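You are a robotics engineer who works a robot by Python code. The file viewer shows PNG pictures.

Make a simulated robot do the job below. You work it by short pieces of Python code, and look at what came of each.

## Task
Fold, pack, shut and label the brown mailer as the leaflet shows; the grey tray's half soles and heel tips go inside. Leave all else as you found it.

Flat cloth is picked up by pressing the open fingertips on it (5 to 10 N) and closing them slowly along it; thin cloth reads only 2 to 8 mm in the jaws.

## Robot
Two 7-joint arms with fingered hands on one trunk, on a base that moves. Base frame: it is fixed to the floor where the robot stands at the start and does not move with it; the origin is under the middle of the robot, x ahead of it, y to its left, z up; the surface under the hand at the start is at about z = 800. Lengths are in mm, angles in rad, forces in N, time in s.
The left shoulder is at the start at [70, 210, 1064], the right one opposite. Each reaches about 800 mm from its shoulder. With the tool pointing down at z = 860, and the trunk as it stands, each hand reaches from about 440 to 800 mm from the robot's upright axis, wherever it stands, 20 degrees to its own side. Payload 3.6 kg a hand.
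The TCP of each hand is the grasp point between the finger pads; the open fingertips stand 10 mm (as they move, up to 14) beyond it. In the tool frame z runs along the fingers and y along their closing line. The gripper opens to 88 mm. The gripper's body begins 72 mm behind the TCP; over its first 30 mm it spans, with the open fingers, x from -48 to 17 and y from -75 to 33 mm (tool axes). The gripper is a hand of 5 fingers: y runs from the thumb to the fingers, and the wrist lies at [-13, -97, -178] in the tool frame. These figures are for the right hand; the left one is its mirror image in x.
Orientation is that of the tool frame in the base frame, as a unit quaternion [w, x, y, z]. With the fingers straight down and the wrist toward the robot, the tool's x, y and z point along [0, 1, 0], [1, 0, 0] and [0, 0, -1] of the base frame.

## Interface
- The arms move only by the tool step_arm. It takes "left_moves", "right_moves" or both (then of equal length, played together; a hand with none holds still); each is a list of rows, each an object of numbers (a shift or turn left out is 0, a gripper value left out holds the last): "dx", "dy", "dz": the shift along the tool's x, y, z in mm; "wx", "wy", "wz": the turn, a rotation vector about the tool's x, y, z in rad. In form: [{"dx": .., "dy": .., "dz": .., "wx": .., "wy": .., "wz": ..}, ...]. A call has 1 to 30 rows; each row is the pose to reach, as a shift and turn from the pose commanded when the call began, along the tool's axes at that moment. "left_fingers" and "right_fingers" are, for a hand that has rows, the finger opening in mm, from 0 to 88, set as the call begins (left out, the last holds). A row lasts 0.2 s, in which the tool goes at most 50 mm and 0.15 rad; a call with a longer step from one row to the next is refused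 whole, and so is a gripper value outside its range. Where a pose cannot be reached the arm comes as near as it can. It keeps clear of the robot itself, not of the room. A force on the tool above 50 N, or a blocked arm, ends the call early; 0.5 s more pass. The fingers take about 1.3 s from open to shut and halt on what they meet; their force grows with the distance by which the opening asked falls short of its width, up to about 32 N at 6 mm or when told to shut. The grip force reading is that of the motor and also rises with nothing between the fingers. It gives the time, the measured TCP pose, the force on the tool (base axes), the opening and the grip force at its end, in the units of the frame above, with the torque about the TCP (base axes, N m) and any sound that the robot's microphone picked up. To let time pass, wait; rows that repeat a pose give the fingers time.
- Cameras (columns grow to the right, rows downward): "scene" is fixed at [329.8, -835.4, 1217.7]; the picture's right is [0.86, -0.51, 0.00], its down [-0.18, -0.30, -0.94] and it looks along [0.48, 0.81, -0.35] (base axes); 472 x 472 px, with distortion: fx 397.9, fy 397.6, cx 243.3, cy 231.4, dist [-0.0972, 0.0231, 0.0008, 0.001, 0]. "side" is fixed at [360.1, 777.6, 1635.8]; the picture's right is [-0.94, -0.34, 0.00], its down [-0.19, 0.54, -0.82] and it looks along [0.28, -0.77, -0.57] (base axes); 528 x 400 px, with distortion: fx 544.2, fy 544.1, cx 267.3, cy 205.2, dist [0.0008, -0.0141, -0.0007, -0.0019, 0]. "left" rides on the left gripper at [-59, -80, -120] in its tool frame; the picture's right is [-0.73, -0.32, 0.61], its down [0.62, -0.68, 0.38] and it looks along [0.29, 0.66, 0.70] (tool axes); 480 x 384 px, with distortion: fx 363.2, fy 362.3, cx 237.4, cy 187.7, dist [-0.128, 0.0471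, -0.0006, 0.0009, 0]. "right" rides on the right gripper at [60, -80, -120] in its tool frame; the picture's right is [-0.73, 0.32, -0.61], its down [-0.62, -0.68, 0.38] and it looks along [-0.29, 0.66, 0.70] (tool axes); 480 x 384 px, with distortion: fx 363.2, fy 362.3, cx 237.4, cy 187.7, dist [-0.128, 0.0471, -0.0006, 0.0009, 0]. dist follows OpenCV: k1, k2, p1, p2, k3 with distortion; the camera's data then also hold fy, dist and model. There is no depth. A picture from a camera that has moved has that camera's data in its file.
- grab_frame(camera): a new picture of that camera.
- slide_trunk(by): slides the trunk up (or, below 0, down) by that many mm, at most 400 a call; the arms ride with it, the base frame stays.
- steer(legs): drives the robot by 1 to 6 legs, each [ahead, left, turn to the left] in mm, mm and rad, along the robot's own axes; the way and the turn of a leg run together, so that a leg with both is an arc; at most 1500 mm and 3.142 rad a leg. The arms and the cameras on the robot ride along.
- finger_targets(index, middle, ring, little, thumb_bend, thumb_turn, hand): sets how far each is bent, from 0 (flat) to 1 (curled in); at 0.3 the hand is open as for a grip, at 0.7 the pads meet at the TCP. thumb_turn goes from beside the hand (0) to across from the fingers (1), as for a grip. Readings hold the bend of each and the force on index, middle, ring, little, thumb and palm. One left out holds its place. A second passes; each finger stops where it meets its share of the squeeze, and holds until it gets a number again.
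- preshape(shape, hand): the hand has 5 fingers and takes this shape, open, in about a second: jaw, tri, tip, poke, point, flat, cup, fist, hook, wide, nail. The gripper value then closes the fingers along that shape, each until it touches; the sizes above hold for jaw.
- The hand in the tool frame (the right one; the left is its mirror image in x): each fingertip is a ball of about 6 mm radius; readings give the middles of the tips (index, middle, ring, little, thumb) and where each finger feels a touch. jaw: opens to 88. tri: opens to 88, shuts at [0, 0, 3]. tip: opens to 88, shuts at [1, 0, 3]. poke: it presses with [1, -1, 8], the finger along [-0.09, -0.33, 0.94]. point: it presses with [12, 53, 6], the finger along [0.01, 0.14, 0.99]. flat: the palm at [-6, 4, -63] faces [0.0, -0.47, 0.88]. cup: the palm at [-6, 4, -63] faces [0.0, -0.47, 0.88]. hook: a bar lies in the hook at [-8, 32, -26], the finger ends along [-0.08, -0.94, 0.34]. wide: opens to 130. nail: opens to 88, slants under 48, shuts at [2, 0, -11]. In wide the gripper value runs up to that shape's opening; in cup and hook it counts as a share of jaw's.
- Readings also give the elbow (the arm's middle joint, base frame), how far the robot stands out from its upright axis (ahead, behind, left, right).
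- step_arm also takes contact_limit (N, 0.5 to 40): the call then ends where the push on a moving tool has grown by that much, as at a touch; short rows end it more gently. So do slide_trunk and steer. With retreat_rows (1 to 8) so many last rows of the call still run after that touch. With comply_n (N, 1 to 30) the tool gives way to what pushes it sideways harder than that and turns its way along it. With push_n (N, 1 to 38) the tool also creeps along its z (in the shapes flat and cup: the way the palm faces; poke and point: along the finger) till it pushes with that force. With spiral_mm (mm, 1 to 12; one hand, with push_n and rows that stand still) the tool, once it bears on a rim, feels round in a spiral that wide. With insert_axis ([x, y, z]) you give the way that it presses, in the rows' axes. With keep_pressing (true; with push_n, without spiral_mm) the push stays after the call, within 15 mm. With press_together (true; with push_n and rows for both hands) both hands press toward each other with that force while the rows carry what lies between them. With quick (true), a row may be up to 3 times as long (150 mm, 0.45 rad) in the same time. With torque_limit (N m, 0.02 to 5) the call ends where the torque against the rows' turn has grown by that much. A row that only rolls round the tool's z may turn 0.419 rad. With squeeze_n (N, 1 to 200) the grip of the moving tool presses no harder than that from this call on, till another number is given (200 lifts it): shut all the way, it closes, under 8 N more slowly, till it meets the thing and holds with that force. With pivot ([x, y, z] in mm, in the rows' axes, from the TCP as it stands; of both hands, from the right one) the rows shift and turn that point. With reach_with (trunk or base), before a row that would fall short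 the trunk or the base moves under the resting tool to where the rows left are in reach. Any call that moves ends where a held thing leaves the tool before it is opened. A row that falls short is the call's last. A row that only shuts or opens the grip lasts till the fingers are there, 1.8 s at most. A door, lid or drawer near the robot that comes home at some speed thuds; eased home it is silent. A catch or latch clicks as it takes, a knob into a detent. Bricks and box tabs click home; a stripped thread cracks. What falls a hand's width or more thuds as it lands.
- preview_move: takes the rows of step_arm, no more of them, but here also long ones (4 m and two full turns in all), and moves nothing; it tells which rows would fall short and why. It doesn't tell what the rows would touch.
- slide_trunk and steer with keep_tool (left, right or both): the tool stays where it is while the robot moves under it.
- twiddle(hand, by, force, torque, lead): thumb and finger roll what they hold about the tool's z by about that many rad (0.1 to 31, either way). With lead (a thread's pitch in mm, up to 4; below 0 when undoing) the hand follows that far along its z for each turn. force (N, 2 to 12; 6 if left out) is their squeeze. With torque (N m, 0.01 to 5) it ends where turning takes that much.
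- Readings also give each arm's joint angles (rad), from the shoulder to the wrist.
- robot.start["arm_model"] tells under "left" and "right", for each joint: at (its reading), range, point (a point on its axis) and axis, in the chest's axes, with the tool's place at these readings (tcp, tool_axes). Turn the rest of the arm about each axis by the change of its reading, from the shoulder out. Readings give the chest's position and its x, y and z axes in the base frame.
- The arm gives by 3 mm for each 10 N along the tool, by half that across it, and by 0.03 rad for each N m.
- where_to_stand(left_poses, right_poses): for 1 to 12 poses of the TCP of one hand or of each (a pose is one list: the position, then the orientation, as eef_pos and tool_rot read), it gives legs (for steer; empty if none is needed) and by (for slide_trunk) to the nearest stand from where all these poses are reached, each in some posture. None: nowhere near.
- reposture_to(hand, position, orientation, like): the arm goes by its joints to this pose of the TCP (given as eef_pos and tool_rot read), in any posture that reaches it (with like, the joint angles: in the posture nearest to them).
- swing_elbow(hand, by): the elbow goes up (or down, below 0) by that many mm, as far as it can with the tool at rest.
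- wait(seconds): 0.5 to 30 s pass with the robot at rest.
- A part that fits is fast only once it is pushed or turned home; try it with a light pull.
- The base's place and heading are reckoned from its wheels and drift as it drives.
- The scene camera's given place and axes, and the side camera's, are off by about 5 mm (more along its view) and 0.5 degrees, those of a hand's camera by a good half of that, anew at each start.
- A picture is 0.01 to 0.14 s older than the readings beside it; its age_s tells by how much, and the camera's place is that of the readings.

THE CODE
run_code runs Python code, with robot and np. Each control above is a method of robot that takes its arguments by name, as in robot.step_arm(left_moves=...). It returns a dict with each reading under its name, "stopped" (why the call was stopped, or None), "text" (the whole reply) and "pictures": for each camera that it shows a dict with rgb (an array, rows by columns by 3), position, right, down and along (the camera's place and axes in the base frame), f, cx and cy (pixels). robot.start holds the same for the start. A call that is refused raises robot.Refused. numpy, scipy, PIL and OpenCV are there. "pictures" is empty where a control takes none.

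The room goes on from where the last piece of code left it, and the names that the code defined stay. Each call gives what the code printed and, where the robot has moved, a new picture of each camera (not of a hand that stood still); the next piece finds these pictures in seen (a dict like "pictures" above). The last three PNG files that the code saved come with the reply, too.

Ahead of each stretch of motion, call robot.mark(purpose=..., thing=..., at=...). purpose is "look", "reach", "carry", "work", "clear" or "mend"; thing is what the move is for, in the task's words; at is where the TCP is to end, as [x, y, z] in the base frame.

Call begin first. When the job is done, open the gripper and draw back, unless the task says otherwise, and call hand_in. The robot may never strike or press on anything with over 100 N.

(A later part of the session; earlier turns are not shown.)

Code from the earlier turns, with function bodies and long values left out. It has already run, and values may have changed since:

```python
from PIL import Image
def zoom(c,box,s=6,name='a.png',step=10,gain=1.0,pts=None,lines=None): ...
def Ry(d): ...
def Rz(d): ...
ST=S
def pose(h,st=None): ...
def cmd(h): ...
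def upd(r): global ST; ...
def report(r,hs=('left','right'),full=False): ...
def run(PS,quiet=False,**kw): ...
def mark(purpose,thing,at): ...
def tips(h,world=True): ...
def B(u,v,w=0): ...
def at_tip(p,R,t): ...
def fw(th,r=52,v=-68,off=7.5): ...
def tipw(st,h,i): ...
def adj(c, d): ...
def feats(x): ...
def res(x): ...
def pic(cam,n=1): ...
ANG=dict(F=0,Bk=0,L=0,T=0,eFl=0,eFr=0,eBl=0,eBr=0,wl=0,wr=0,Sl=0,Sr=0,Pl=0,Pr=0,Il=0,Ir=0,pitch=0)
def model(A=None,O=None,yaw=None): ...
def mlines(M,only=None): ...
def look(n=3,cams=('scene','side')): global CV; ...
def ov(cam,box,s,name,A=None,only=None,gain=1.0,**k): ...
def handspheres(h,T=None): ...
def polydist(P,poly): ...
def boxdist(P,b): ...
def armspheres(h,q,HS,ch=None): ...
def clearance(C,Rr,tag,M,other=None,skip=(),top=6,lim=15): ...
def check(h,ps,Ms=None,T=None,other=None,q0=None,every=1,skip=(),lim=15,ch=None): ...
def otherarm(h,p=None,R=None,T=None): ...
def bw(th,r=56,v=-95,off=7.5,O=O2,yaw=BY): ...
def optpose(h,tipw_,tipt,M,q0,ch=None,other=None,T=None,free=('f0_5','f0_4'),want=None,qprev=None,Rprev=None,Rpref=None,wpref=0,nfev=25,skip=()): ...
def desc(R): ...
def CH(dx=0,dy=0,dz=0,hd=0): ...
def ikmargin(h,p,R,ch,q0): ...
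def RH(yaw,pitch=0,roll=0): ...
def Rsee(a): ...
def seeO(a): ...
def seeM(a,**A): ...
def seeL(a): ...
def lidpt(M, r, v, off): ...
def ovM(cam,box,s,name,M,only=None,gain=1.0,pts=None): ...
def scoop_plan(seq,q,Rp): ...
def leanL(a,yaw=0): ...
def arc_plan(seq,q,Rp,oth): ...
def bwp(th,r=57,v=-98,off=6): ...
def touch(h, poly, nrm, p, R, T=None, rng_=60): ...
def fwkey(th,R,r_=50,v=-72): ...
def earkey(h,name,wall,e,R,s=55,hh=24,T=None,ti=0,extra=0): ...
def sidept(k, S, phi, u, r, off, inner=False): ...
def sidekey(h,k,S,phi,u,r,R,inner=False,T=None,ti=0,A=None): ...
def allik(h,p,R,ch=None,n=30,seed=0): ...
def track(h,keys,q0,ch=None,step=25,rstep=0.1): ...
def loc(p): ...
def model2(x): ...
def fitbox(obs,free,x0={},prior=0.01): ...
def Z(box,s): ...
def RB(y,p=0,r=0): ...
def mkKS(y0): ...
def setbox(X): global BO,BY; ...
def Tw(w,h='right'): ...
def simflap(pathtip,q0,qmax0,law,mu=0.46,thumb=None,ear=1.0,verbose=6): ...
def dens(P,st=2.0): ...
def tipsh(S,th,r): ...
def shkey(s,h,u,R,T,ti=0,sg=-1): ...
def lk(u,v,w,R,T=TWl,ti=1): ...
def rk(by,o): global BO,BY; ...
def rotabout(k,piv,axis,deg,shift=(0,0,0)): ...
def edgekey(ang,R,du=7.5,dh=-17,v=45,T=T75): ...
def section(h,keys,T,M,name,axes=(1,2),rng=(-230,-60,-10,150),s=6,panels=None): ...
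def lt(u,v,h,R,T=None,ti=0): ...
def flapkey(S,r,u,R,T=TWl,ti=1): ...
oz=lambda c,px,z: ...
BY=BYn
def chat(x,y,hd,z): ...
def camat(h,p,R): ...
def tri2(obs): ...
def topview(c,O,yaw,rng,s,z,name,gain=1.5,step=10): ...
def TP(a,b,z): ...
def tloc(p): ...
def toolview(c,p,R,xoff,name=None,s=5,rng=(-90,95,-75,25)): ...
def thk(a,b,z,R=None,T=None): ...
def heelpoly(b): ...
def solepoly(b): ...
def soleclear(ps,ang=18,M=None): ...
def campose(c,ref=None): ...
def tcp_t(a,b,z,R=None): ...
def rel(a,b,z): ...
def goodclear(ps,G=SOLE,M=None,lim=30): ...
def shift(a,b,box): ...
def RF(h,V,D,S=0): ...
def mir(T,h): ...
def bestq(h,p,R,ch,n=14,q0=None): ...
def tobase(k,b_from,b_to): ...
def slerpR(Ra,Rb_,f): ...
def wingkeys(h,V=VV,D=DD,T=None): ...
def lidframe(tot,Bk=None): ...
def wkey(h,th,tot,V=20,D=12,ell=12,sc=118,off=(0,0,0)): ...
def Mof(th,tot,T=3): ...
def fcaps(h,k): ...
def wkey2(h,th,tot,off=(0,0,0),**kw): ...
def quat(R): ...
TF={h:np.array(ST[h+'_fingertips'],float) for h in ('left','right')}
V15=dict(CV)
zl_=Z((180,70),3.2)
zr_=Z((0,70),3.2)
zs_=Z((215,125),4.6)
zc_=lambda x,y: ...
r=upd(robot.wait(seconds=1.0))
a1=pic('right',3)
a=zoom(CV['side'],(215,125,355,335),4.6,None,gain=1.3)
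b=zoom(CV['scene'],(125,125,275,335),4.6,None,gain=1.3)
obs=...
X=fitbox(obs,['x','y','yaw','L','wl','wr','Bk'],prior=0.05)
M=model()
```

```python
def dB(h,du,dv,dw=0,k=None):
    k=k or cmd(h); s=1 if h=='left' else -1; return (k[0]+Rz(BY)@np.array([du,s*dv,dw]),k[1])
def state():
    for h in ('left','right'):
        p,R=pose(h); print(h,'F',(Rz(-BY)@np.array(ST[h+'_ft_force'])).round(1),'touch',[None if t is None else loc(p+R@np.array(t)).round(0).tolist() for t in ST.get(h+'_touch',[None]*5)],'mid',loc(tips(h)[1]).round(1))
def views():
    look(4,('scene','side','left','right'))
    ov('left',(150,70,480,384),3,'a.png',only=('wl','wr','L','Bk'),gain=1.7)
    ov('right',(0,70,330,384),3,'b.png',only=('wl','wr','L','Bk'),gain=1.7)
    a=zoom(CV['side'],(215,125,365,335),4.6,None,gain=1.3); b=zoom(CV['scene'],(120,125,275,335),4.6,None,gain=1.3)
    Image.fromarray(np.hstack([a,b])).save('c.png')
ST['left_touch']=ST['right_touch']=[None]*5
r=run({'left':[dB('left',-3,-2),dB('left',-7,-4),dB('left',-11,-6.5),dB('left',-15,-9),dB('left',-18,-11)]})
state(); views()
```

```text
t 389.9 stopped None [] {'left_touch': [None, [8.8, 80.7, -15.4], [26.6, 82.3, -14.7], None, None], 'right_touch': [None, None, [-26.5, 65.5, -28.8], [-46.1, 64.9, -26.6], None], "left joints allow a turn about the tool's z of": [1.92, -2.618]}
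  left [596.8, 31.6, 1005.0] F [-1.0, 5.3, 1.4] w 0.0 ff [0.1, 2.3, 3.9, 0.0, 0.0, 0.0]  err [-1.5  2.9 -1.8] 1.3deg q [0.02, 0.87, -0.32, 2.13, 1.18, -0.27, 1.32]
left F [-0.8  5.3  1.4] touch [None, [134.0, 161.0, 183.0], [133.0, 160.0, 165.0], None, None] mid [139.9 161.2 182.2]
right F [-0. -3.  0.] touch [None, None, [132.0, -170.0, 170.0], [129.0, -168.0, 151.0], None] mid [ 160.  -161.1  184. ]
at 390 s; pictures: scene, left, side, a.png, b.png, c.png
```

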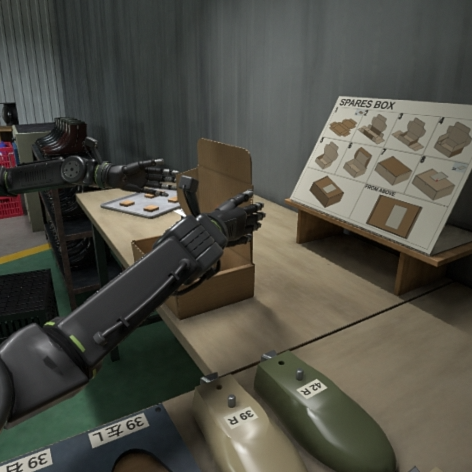

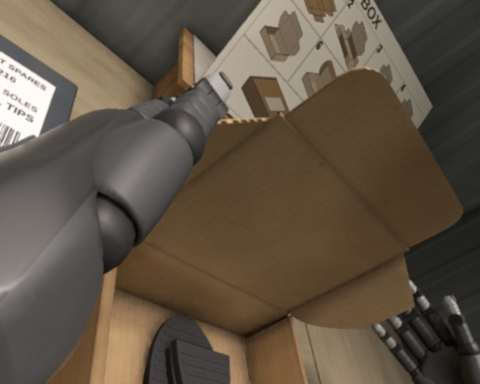

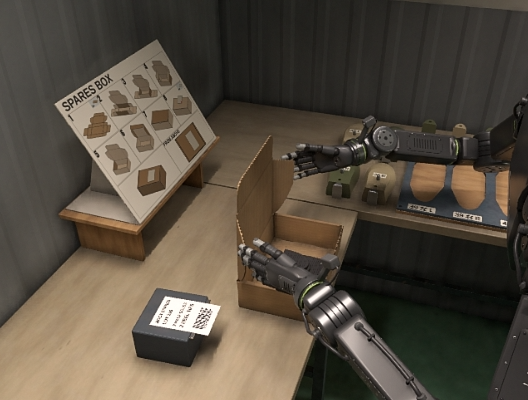

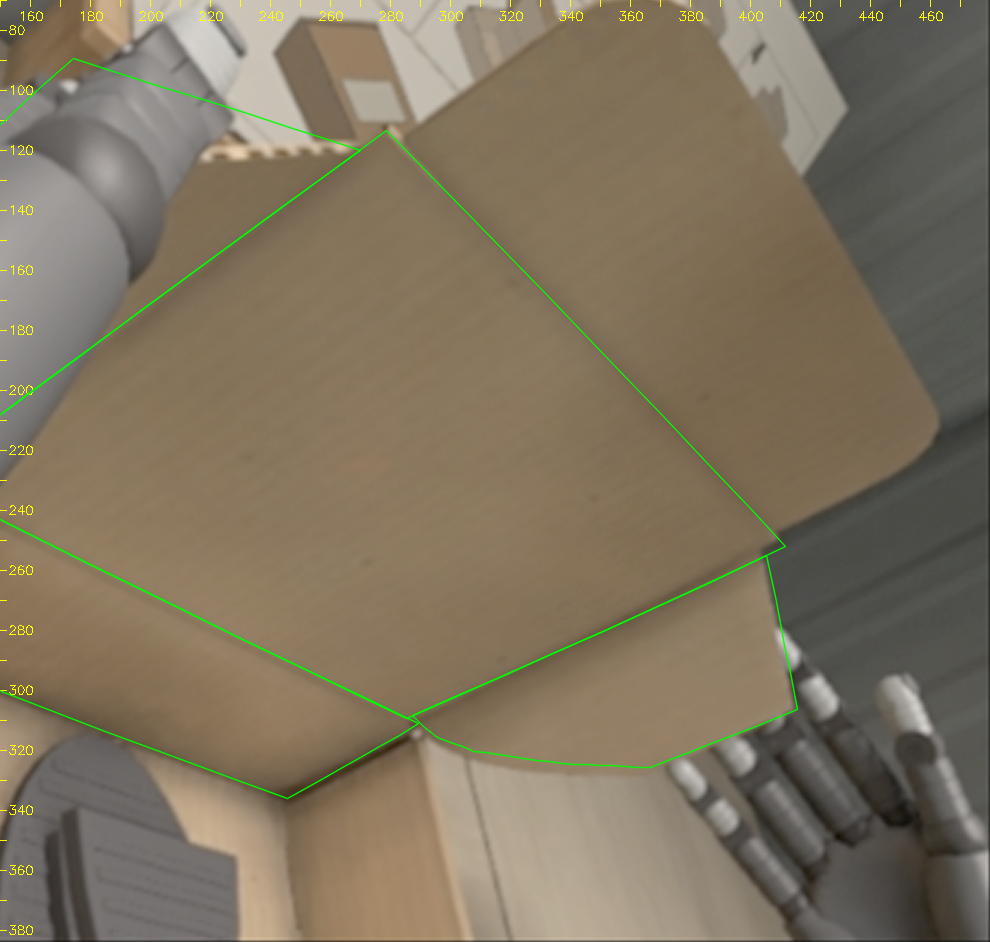

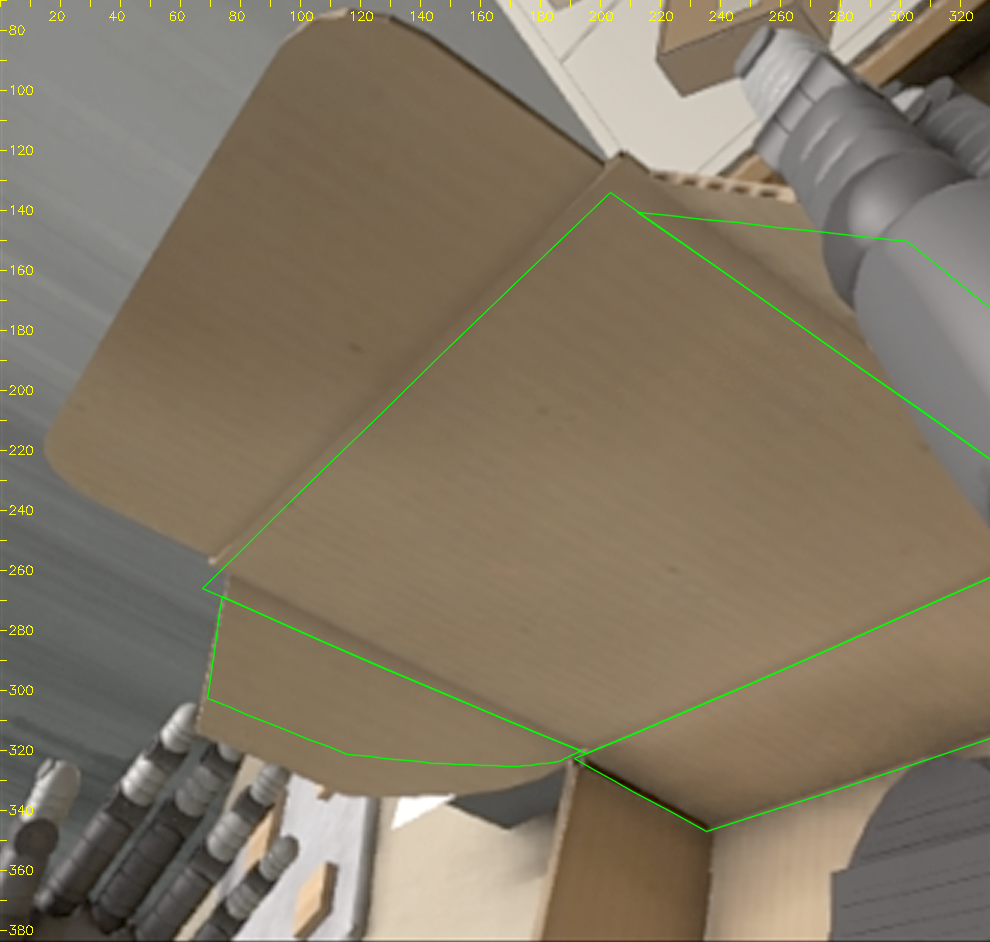

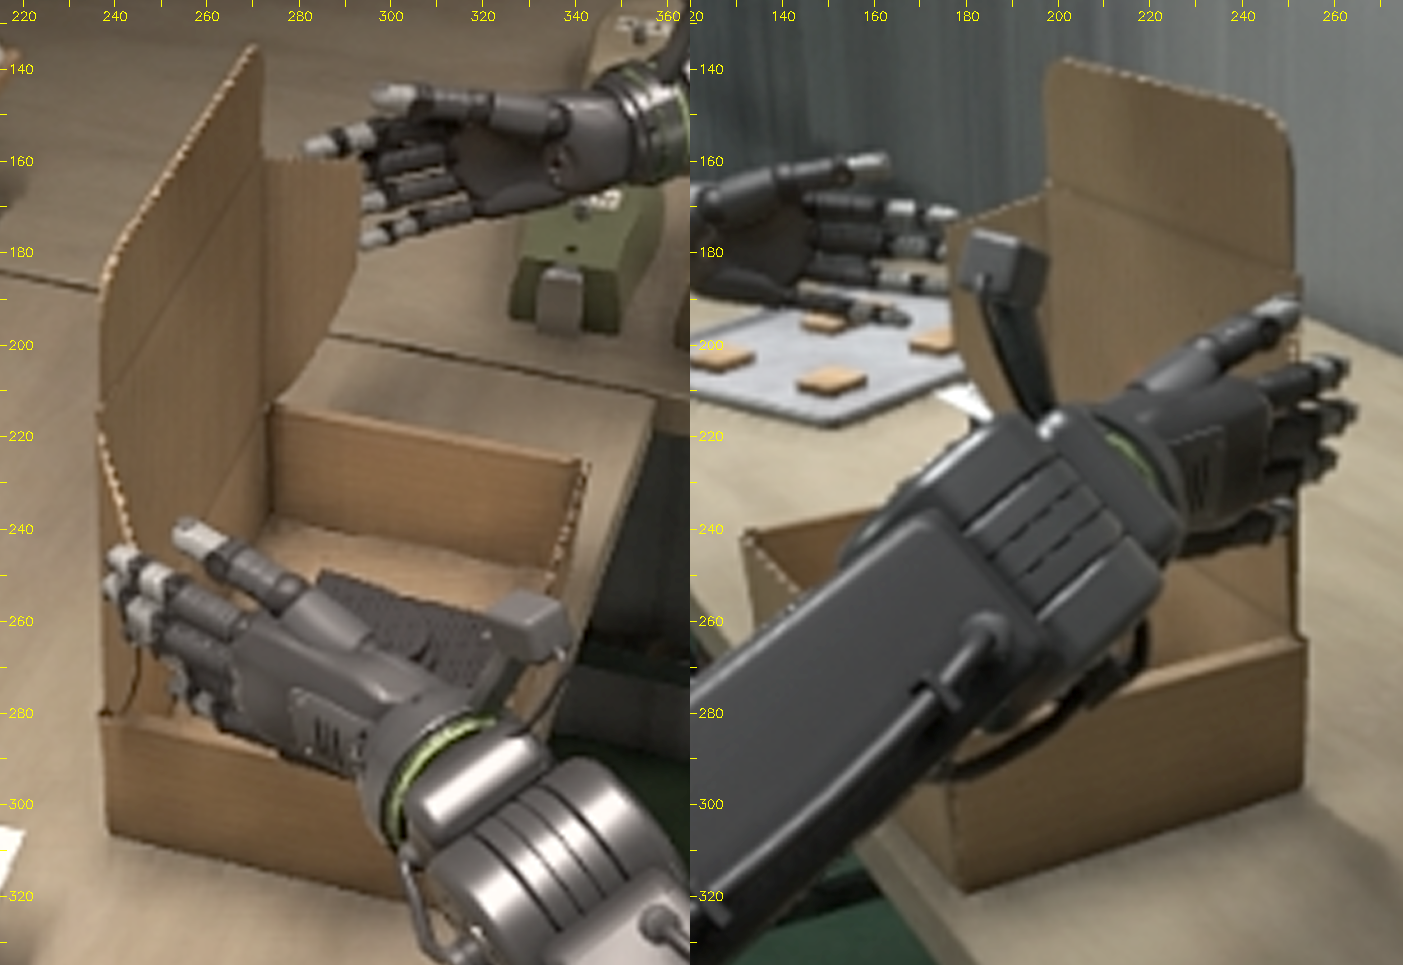

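```python
zl_=Z((150,70),3); zr_=Z((0,70),3); zs_=Z((215,125),4.6); zc_=lambda x,y: Z((120,125),4.6)(x-690,y)
obs=[('left','wr',5,zl_(795,710)),('left','L',1,zl_(392,128)),('left','L',2,zl_(770,535)),('left','Bk',2,zl_(417,733)),
('right','wl',5,zr_(197,731)),('right','L',1,zr_(211,562)),('right','L',2,zr_(622,153)),('right','Bk',1,zr_(574,762)),
('side','F',2,zs_(588,464)),('side','base',1,zs_(110,833)),('side','wr',5,zs_(359,166)),('scene','base',3,zc_(966,892)),('scene','base',2,zc_(1302,788)),('scene','F',1,zc_(742,533)),('scene','wl',5,zc_(948,223))]
X=fitbox(obs,['x','y','yaw','L','wl','wr','Bk'],x0={'wl':30,'wr':40},prior=0.05); setbox(X); M=model()
state()
for h in ('left','right'): print('   edge',loc(M['w'+h[0]][4]).round(1),loc(M['w'+h[0]][5]).round(1),ST[h+'_fingertips'])
```

```text
{'x': 543.3, 'y': -107.6, 'yaw': 2.8, 'L': 3.3, 'wl': 33.2, 'wr': 42.2, 'Bk': 86.7}
[[0.7, -0.3], [-0.2, -0.7], [1.1, -0.5], [0.8, -0.6], [-0.0, -0.1], [0.4, 0.5], [0.6, 0.6], [0.4, -0.1], [-1.0, -0.4], [0.5, -0.2], [0.5, -0.5], [-0.3, 0.0], [-0.2, -0.9], [-0.0, 0.0], [-0.0, 0.1]]
left F [-0.7  5.3  1.4] touch [None, [136.0, 164.0, 183.0], [135.0, 164.0, 165.0], None, None] mid [141.8 164.8 182.2]
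right F [-0. -3.  0.] touch [None, None, [133.0, -167.0, 170.0], [130.0, -164.0, 151.0], None] mid [ 160.7 -157.5  184. ]
   edge [134.2 166.  142.4] [134.2 166.  201.4] [[-10.3, 80.7, -20.7], [8.9, 86.9, -14.9], [26.3, 81.1, -18.8], [45.3, 63.3, -30.6], [-34.3, 47.1, -39.4]]
   edge [ 126.6 -160.2  142.4] [ 126.7 -160.2  201.4] [[10.7, 80.6, -21.1], [-8.9, 89.4, -15.9], [-27.0, 82.5, -20.0], [-45.5, 62.7, -30.4], [34.0, 48.2, -40.2]]
at 390 s; pictures: none, as the robot has not moved
```

```python
mark('mend','brown mailer: even out the hands on the two wings',cmd('left')[0])
for h in ('left','right'): ST[h+'_touch']=[None]*5
r=run({'left':[dB('left',3,3),dB('left',8,6),dB('left',14,9)],'right':[dB('right',1.5,3),dB('right',3,6),dB('right',4,9)]})
state(); views()
```

```text
t 391.4 stopped None [] {'left_touch': [None, None, [28.2, 80.9, -17.1], None, None], 'right_touch': [None, None, [-28.5, 66.8, -28.1], None, None], "left joints allow a turn about the tool's z of": [0.0, -2.443], "right joints allow a turn about the tool's z of": [2.094, -1.571]}
  left [610.4, 38.9, 1006.9] F [1.8, 0.4, -0.6] w 0.0 ff [0.0, 0.3, 0.7, 0.1, 0.0, 0.0]  err [-1.5  0.6  0.1] 0.4deg q [0.11, 0.93, -0.39, 2.08, 1.34, -0.22, 1.22]
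  right [631.4, -238.8, 1006.4] F [0.9, -0.7, -0.1] w 80.6 ff [0.0, 0.1, 1.0, 0.0, 0.1, 0.0]  err [ 0.  -0.8 -1.3] 0.1deg q [0.19, 0.78, -0.32, 1.92, 1.71, -0.47, 0.8]
left F [ 1.8  0.3 -0.6] touch [None, None, [147.0, 172.0, 165.0], None, None] mid [156.4 170.9 182.4]
right F [ 0.9 -0.7 -0.1] touch [None, None, [139.0, -173.0, 167.0], None, None] mid [ 165.7 -164.1  182.7]
at 391 s; pictures: scene, right, left, side, a.png, b.png, c.png
```

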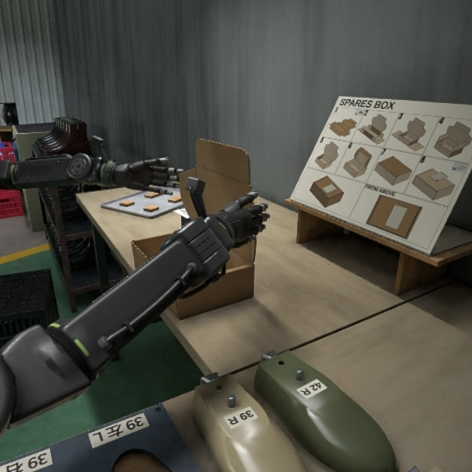

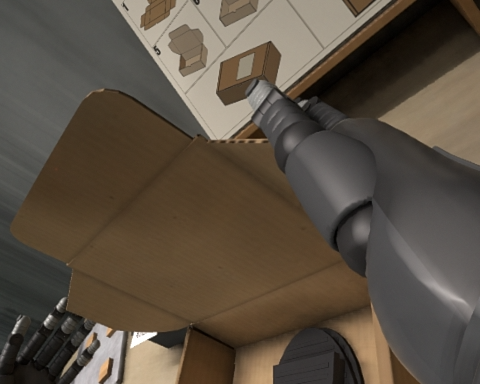

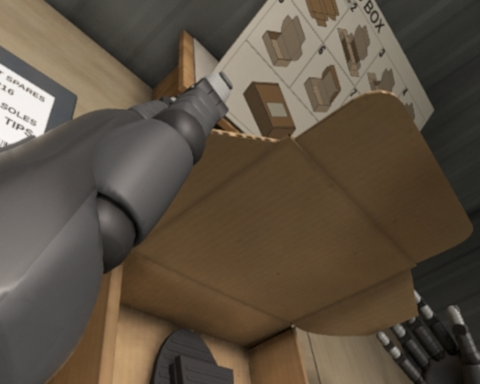

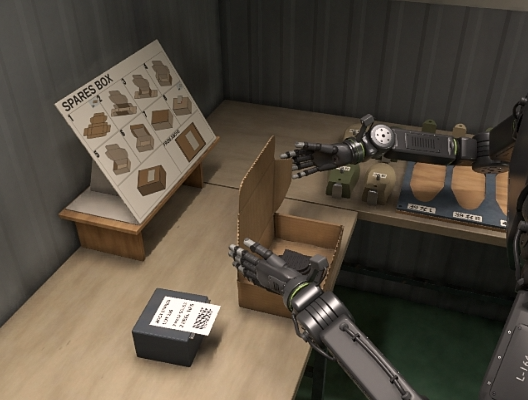

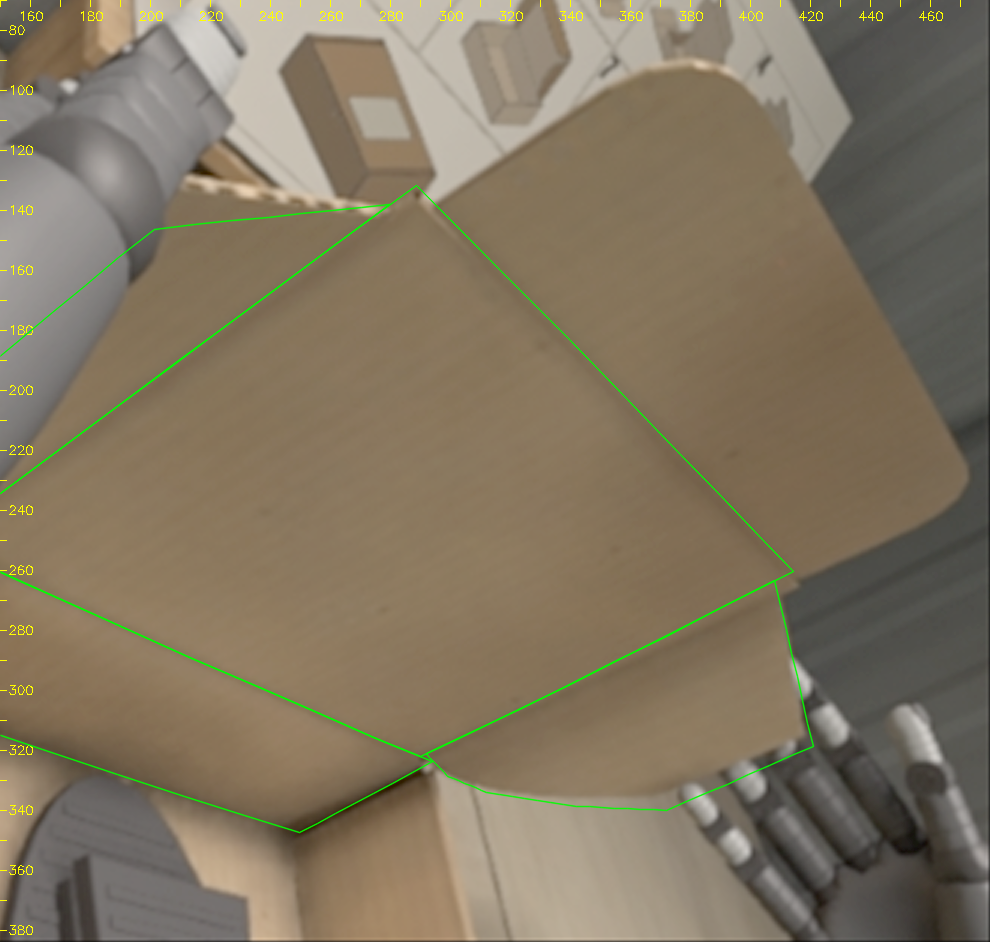

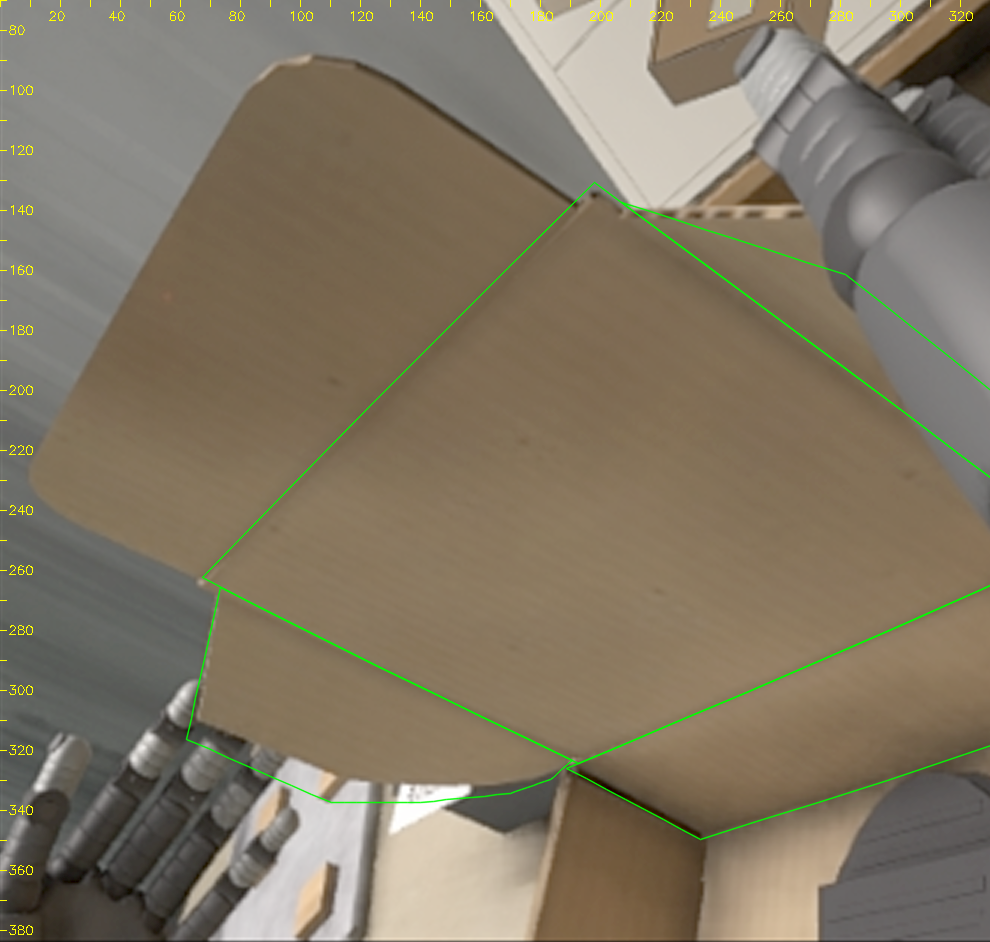

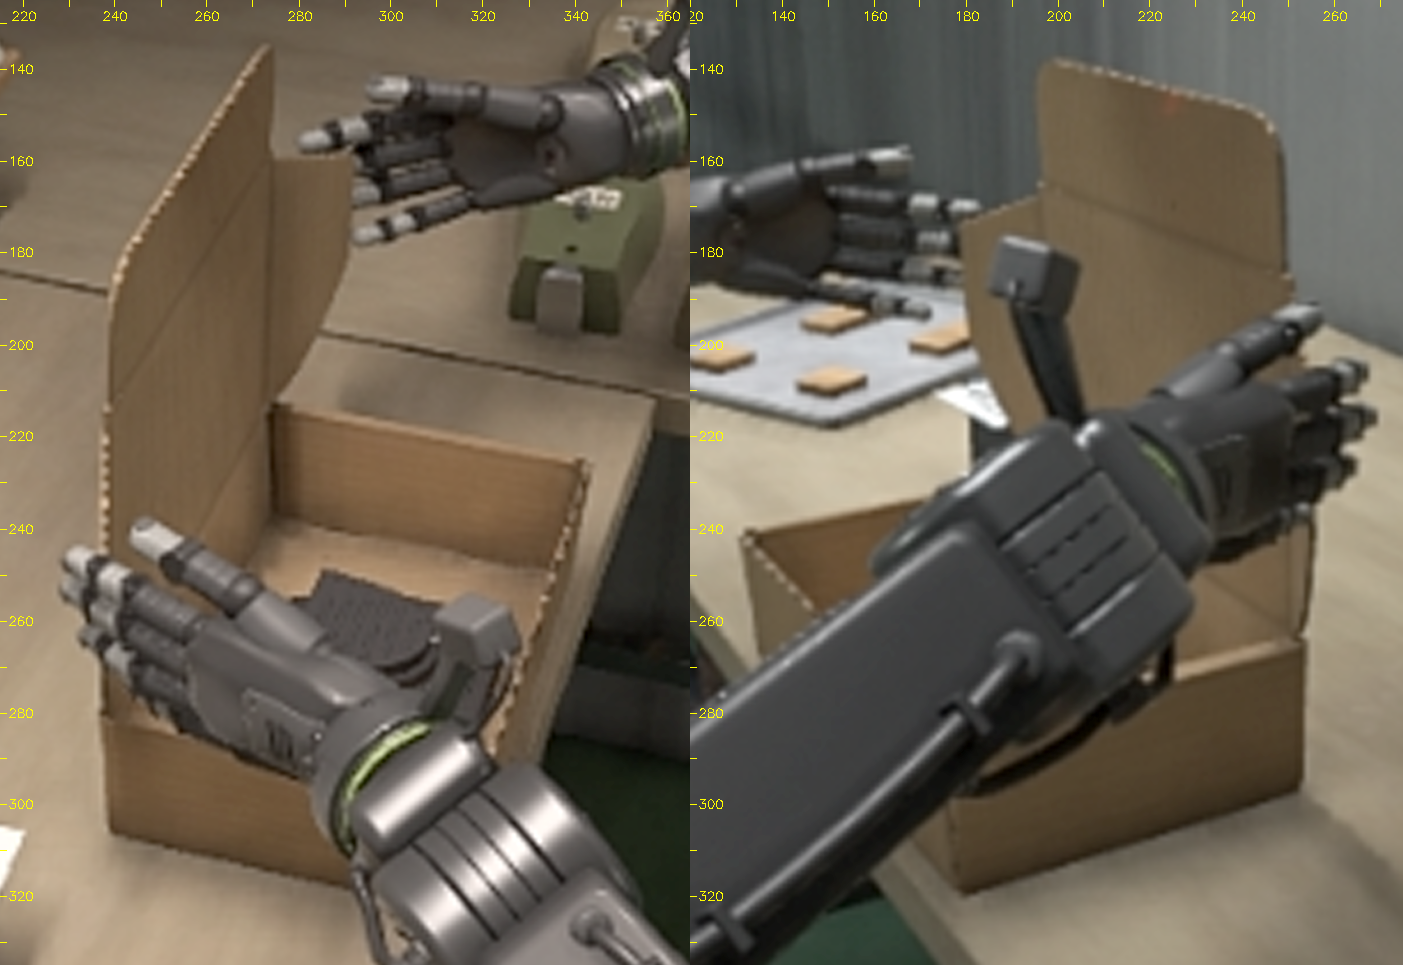

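```python
def dn(h,al,no): return dB(h,al*0.83+no*0.56,-al*0.56+no*0.83)
for h in ('left','right'): ST[h+'_touch']=[None]*5
r=run({'left':[dn('left',3,5),dn('left',11,8)],'right':[dn('right',-2,5),dn('right',-11,7)]})
state(); views()
```

```text
t 392.4 stopped None [] {'right_touch': [None, None, [-28.1, 78.5, -17.0], None, None], "left joints allow a turn about the tool's z of": [0.0, -2.269], "right joints allow a turn about the tool's z of": [2.094, -1.571]}
  left [624.0, 38.8, 1007.6] F [0.1, 1.0, 0.6] w 0.0 ff [0.0, 0.1, 0.2, 0.0, 0.1, 0.0]  err [-1.5 -0.7  0.8] 0.2deg q [0.18, 0.93, -0.45, 2.03, 1.4, -0.22, 1.18]
  right [626.0, -250.4, 1008.1] F [0.6, -0.4, -0.8] w 80.6 ff [0.1, 0.0, 0.5, 0.1, 0.0, 0.0]  err [-0.8 -0.2  0.4] 0.1deg q [0.16, 0.79, -0.28, 1.93, 1.76, -0.49, 0.75]
left F [0.1 1.  0.6] touch [None, None, None, None, None] mid [171.5 170.6 184.6]
right F [ 0.6 -0.4 -0.8] touch [None, None, [146.0, -175.0, 167.0], None, None] mid [ 159.8 -175.5  184.4]
at 393 s; pictures: scene, right, left, side, a.png, b.png, c.png
```

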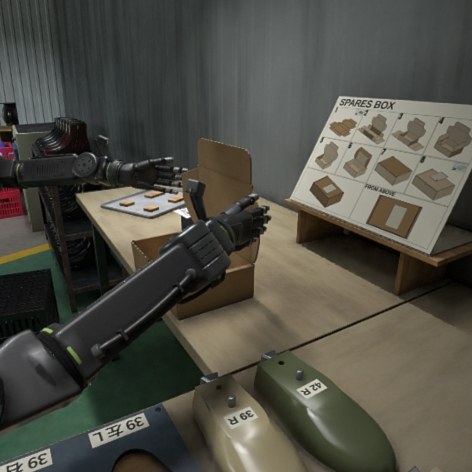

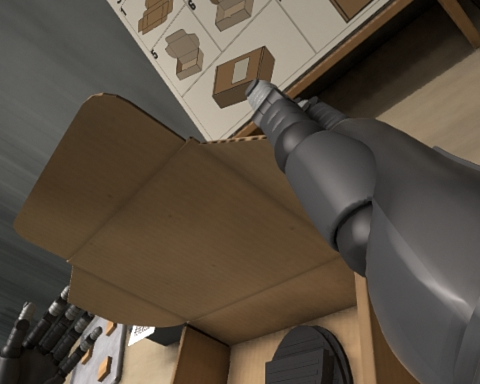

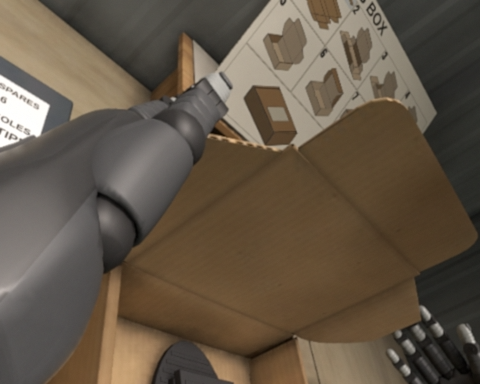

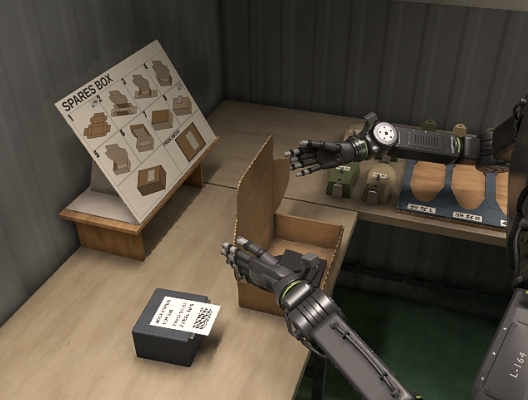

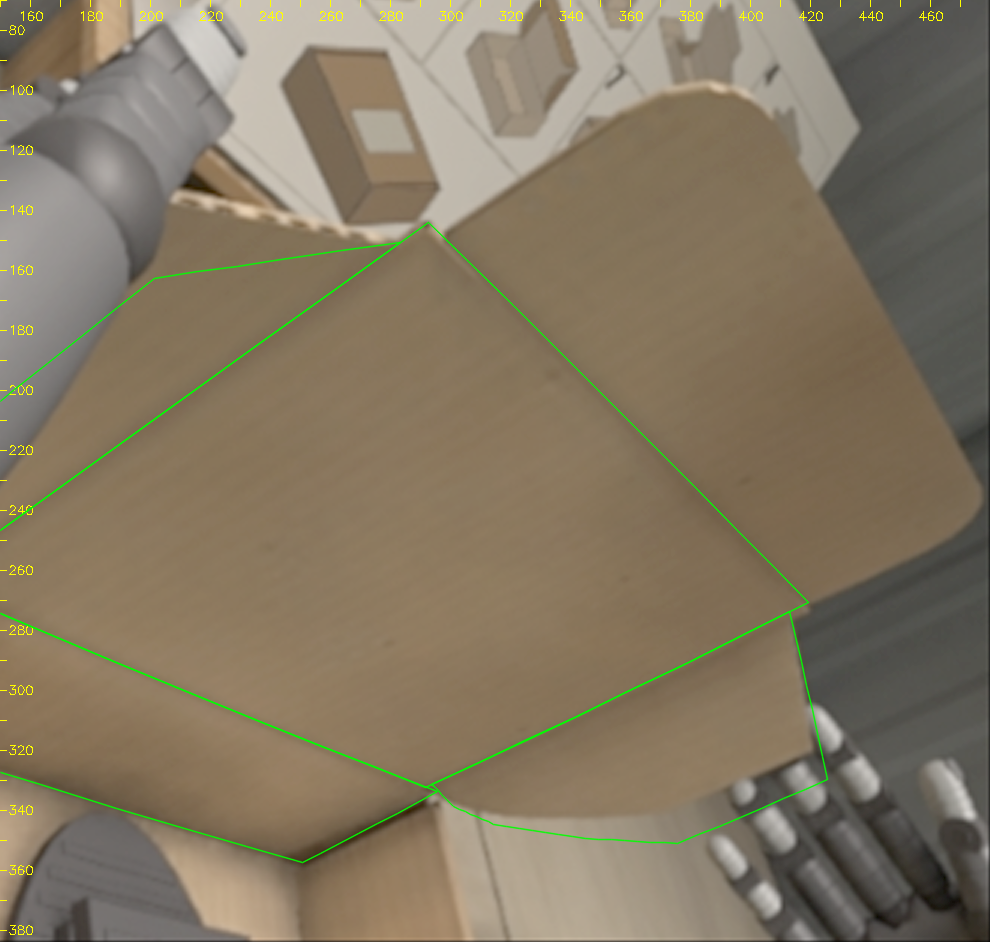

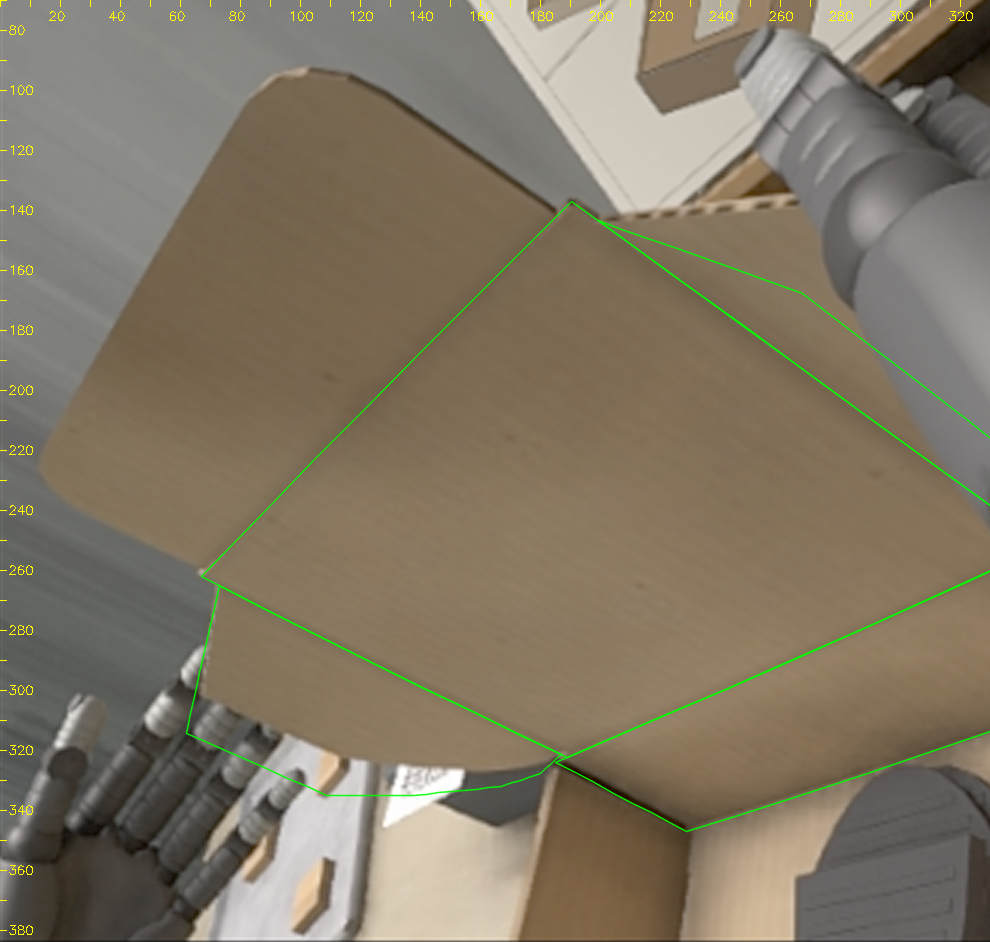

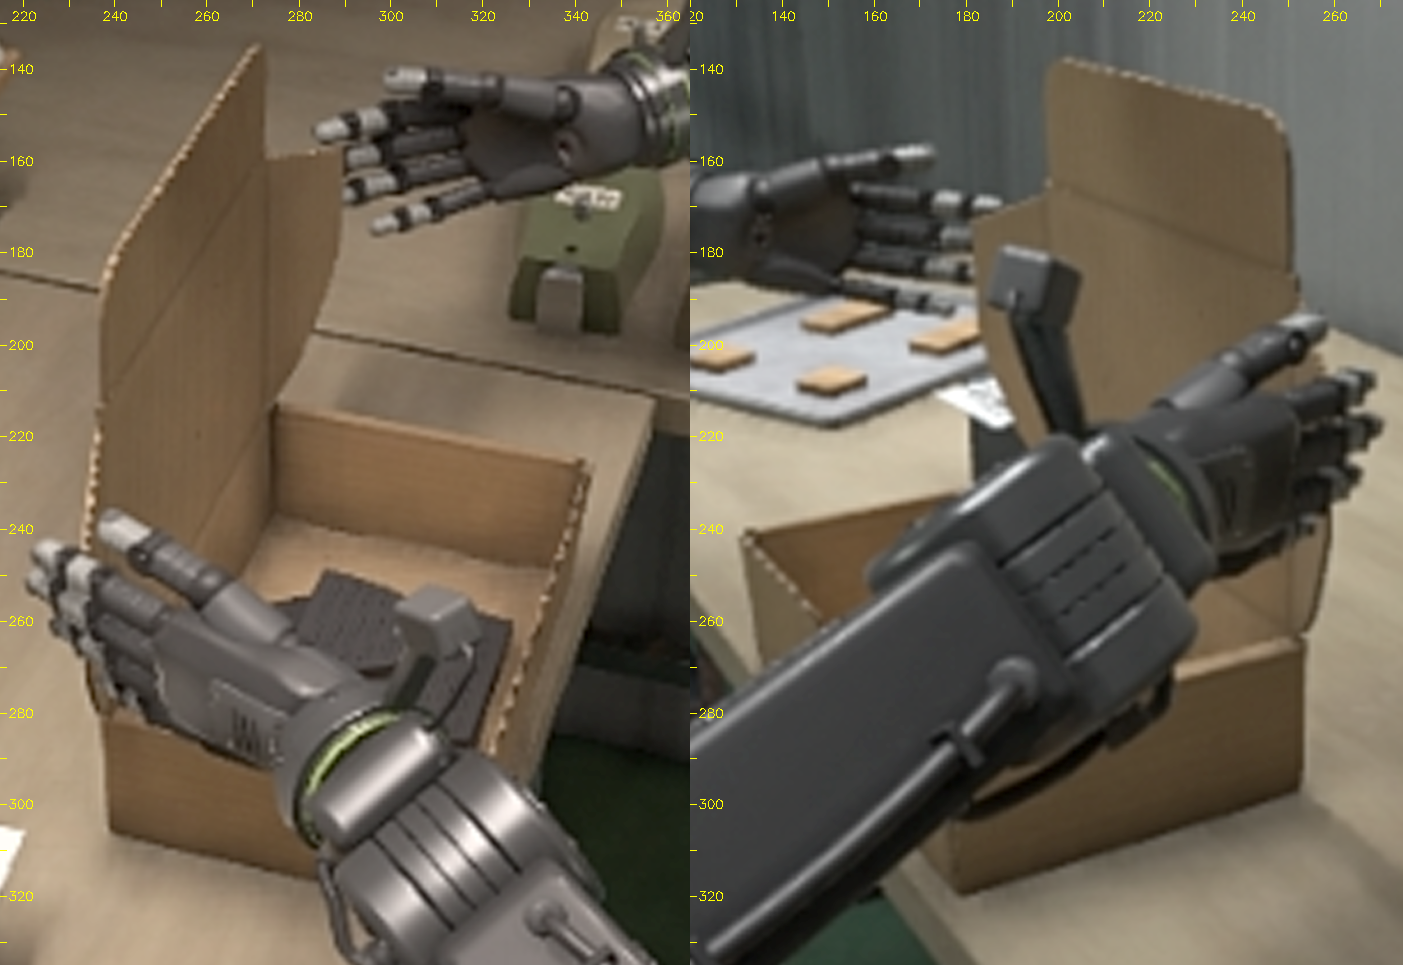

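```python
obs=[('left','wr',5,zl_(813,754)),('left','L',1,zl_(428,226)),('left','L',2,zl_(808,608)),('left','Bk',2,zl_(434,800)),
('right','wl',5,zr_(201,696)),('right','L',1,zr_(201,573)),('right','L',2,zr_(571,202)),('right','Bk',1,zr_(556,766)),
('side','F',2,zs_(586,463)),('side','base',1,zs_(110,831)),('side','wr',5,zs_(339,152)),('scene','base',3,zc_(964,892)),('scene','base',2,zc_(1301,788)),('scene','F',1,zc_(742,533)),('scene','wl',5,zc_(974,220))]
X=fitbox(obs,['x','y','yaw','L','wl','wr','Bk'],x0={'wl':15,'wr':20},prior=0.05); setbox(X); M=model()
state()
for h in ('left','right'):
    TF[h]=np.array(ST[h+'_fingertips'],float)
    print('   edge',loc(M['w'+h[0]][4]).round(1),loc(M['w'+h[0]][5]).round(1),ST[h+'_fingertips'])
    for th in (ANG['w'+h[0]],30,45,60,75,90,100): print(h,round(th),loc(wkey2(h,th,90,ell=19)[0]+RF(h,20,8)@TF[h][1]).round(1))
```

```text
{'x': 543.2, 'y': -107.4, 'yaw': 2.5, 'L': 2.0, 'wl': 14.8, 'wr': 24.9, 'Bk': 87.8}
[[0.8, -0.5], [0.2, -0.3], [0.3, -0.3], [0.6, -0.4], [-0.2, -0.1], [-0.0, 0.3], [0.1, 0.1], [-0.0, -0.4], [-0.3, -0.1], [0.3, -0.0], [0.4, -0.6], [-0.3, 0.1], [-0.1, -0.6], [0.2, -0.1], [-0.2, -0.7]]
left F [0.1 1.  0.6] touch [None, None, None, None, None] mid [170.7 171.3 184.6]
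right F [ 0.6 -0.4 -0.8] touch [None, None, [147.0, -174.0, 167.0], None, None] mid [ 160.7 -174.9  184.4]
   edge [151.  174.  142.5] [151.3 174.  201.5] [[-10.0, 82.4, -21.6], [8.4, 88.8, -16.1], [27.7, 81.6, -20.0], [45.3, 63.3, -30.6], [-34.3, 47.1, -39.4]]
left 15 [172.9 172.1 185.4]
left 30 [158.2 165.7 185.4]
left 45 [145.7 155.9 185.4]
left 60 [135.1 144.7 185.4]
left 75 [130.8 132.3 185.4]
left 90 [129.1 122.5 185.4]
left 100 [129.4 116.1 185.4]
   edge [ 140.9 -170.3  142.6] [ 141.2 -170.3  201.6] [[10.7, 80.6, -21.1], [-8.9, 89.4, -15.9], [-27.7, 81.7, -19.8], [-44.6, 61.7, -26.2], [34.0, 48.2, -40.2]]
right 25 [ 163.1 -168.6  185.4]
right 30 [ 158.3 -166.   185.4]
right 45 [ 145.8 -156.2  185.4]
right 60 [ 135.1 -145.   185.4]
right 75 [ 130.8 -132.4  185.4]
right 90 [ 129.1 -122.5  185.4]
right 100 [ 129.4 -116.1  185.4]
at 393 s; pictures: none, as the robot has not moved
```

```python
mark('work','brown mailer: fold both wings in',wkey2('right',100,92)[0])
VO={'left':-2.0,'right':+2.0}   # box seems 2 mm further right for the hands
TH={'left':(22,30,39,48,58,68),'right':(27,33,40,48,58,68)}
P={h:[wkey2(h,t,91,ell=16,off=(0,VO[h]-1.5,0)) for t in TH[h]] for h in TH}
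for h in ('left','right'): ST[h+'_touch']=[None]*5
r=run(P)
ANG.update(wl=68,wr=68,L=91-ANG['Bk'])
state(); views()
```

```text
t 394.4 stopped None [] {'left_touch': [[-8.6, 76.2, -19.9], [9.9, 84.9, -13.2], [27.6, 80.5, -21.6], None, None], 'right_touch': [None, None, [-27.4, 78.8, -16.2], None, None], "left joints allow a turn about the tool's z of": [2.269, -2.793], "right joints allow a turn about the tool's z of": [2.269, 0.0]}
  left [584.4, 2.9, 1007.8] F [0.2, 2.7, 1.1] w 0.0 ff [0.7, 0.7, 1.4, 0.0, 0.1, 0.1]  err [ 1.7  1.2 -0.2] 0.5deg q [-0.01, 0.75, -0.29, 2.2, 1.0, -0.38, 1.42]
  right [592.4, -218.0, 1009.6] F [0.3, -2.4, 0.2] w 80.6 ff [0.0, 0.0, 2.2, 0.2, 0.1, 0.0]  err [ 0.8 -1.   1. ] 0.4deg q [0.09, 0.85, -0.34, 2.09, 1.52, -0.36, 1.0]
left F [0.3 2.7 1.1] touch [[119.0, 139.0, 203.0], [126.0, 134.0, 184.0], [118.0, 142.0, 167.0], None, None] mid [129.  138.3 184.4]
right F [ 0.2 -2.4  0.2] touch [None, None, [115.0, -140.0, 169.0], None, None] mid [ 128.3 -141.6  185.8]
at 394 s; pictures: scene, right, left, side, a.png, b.png, c.png
```

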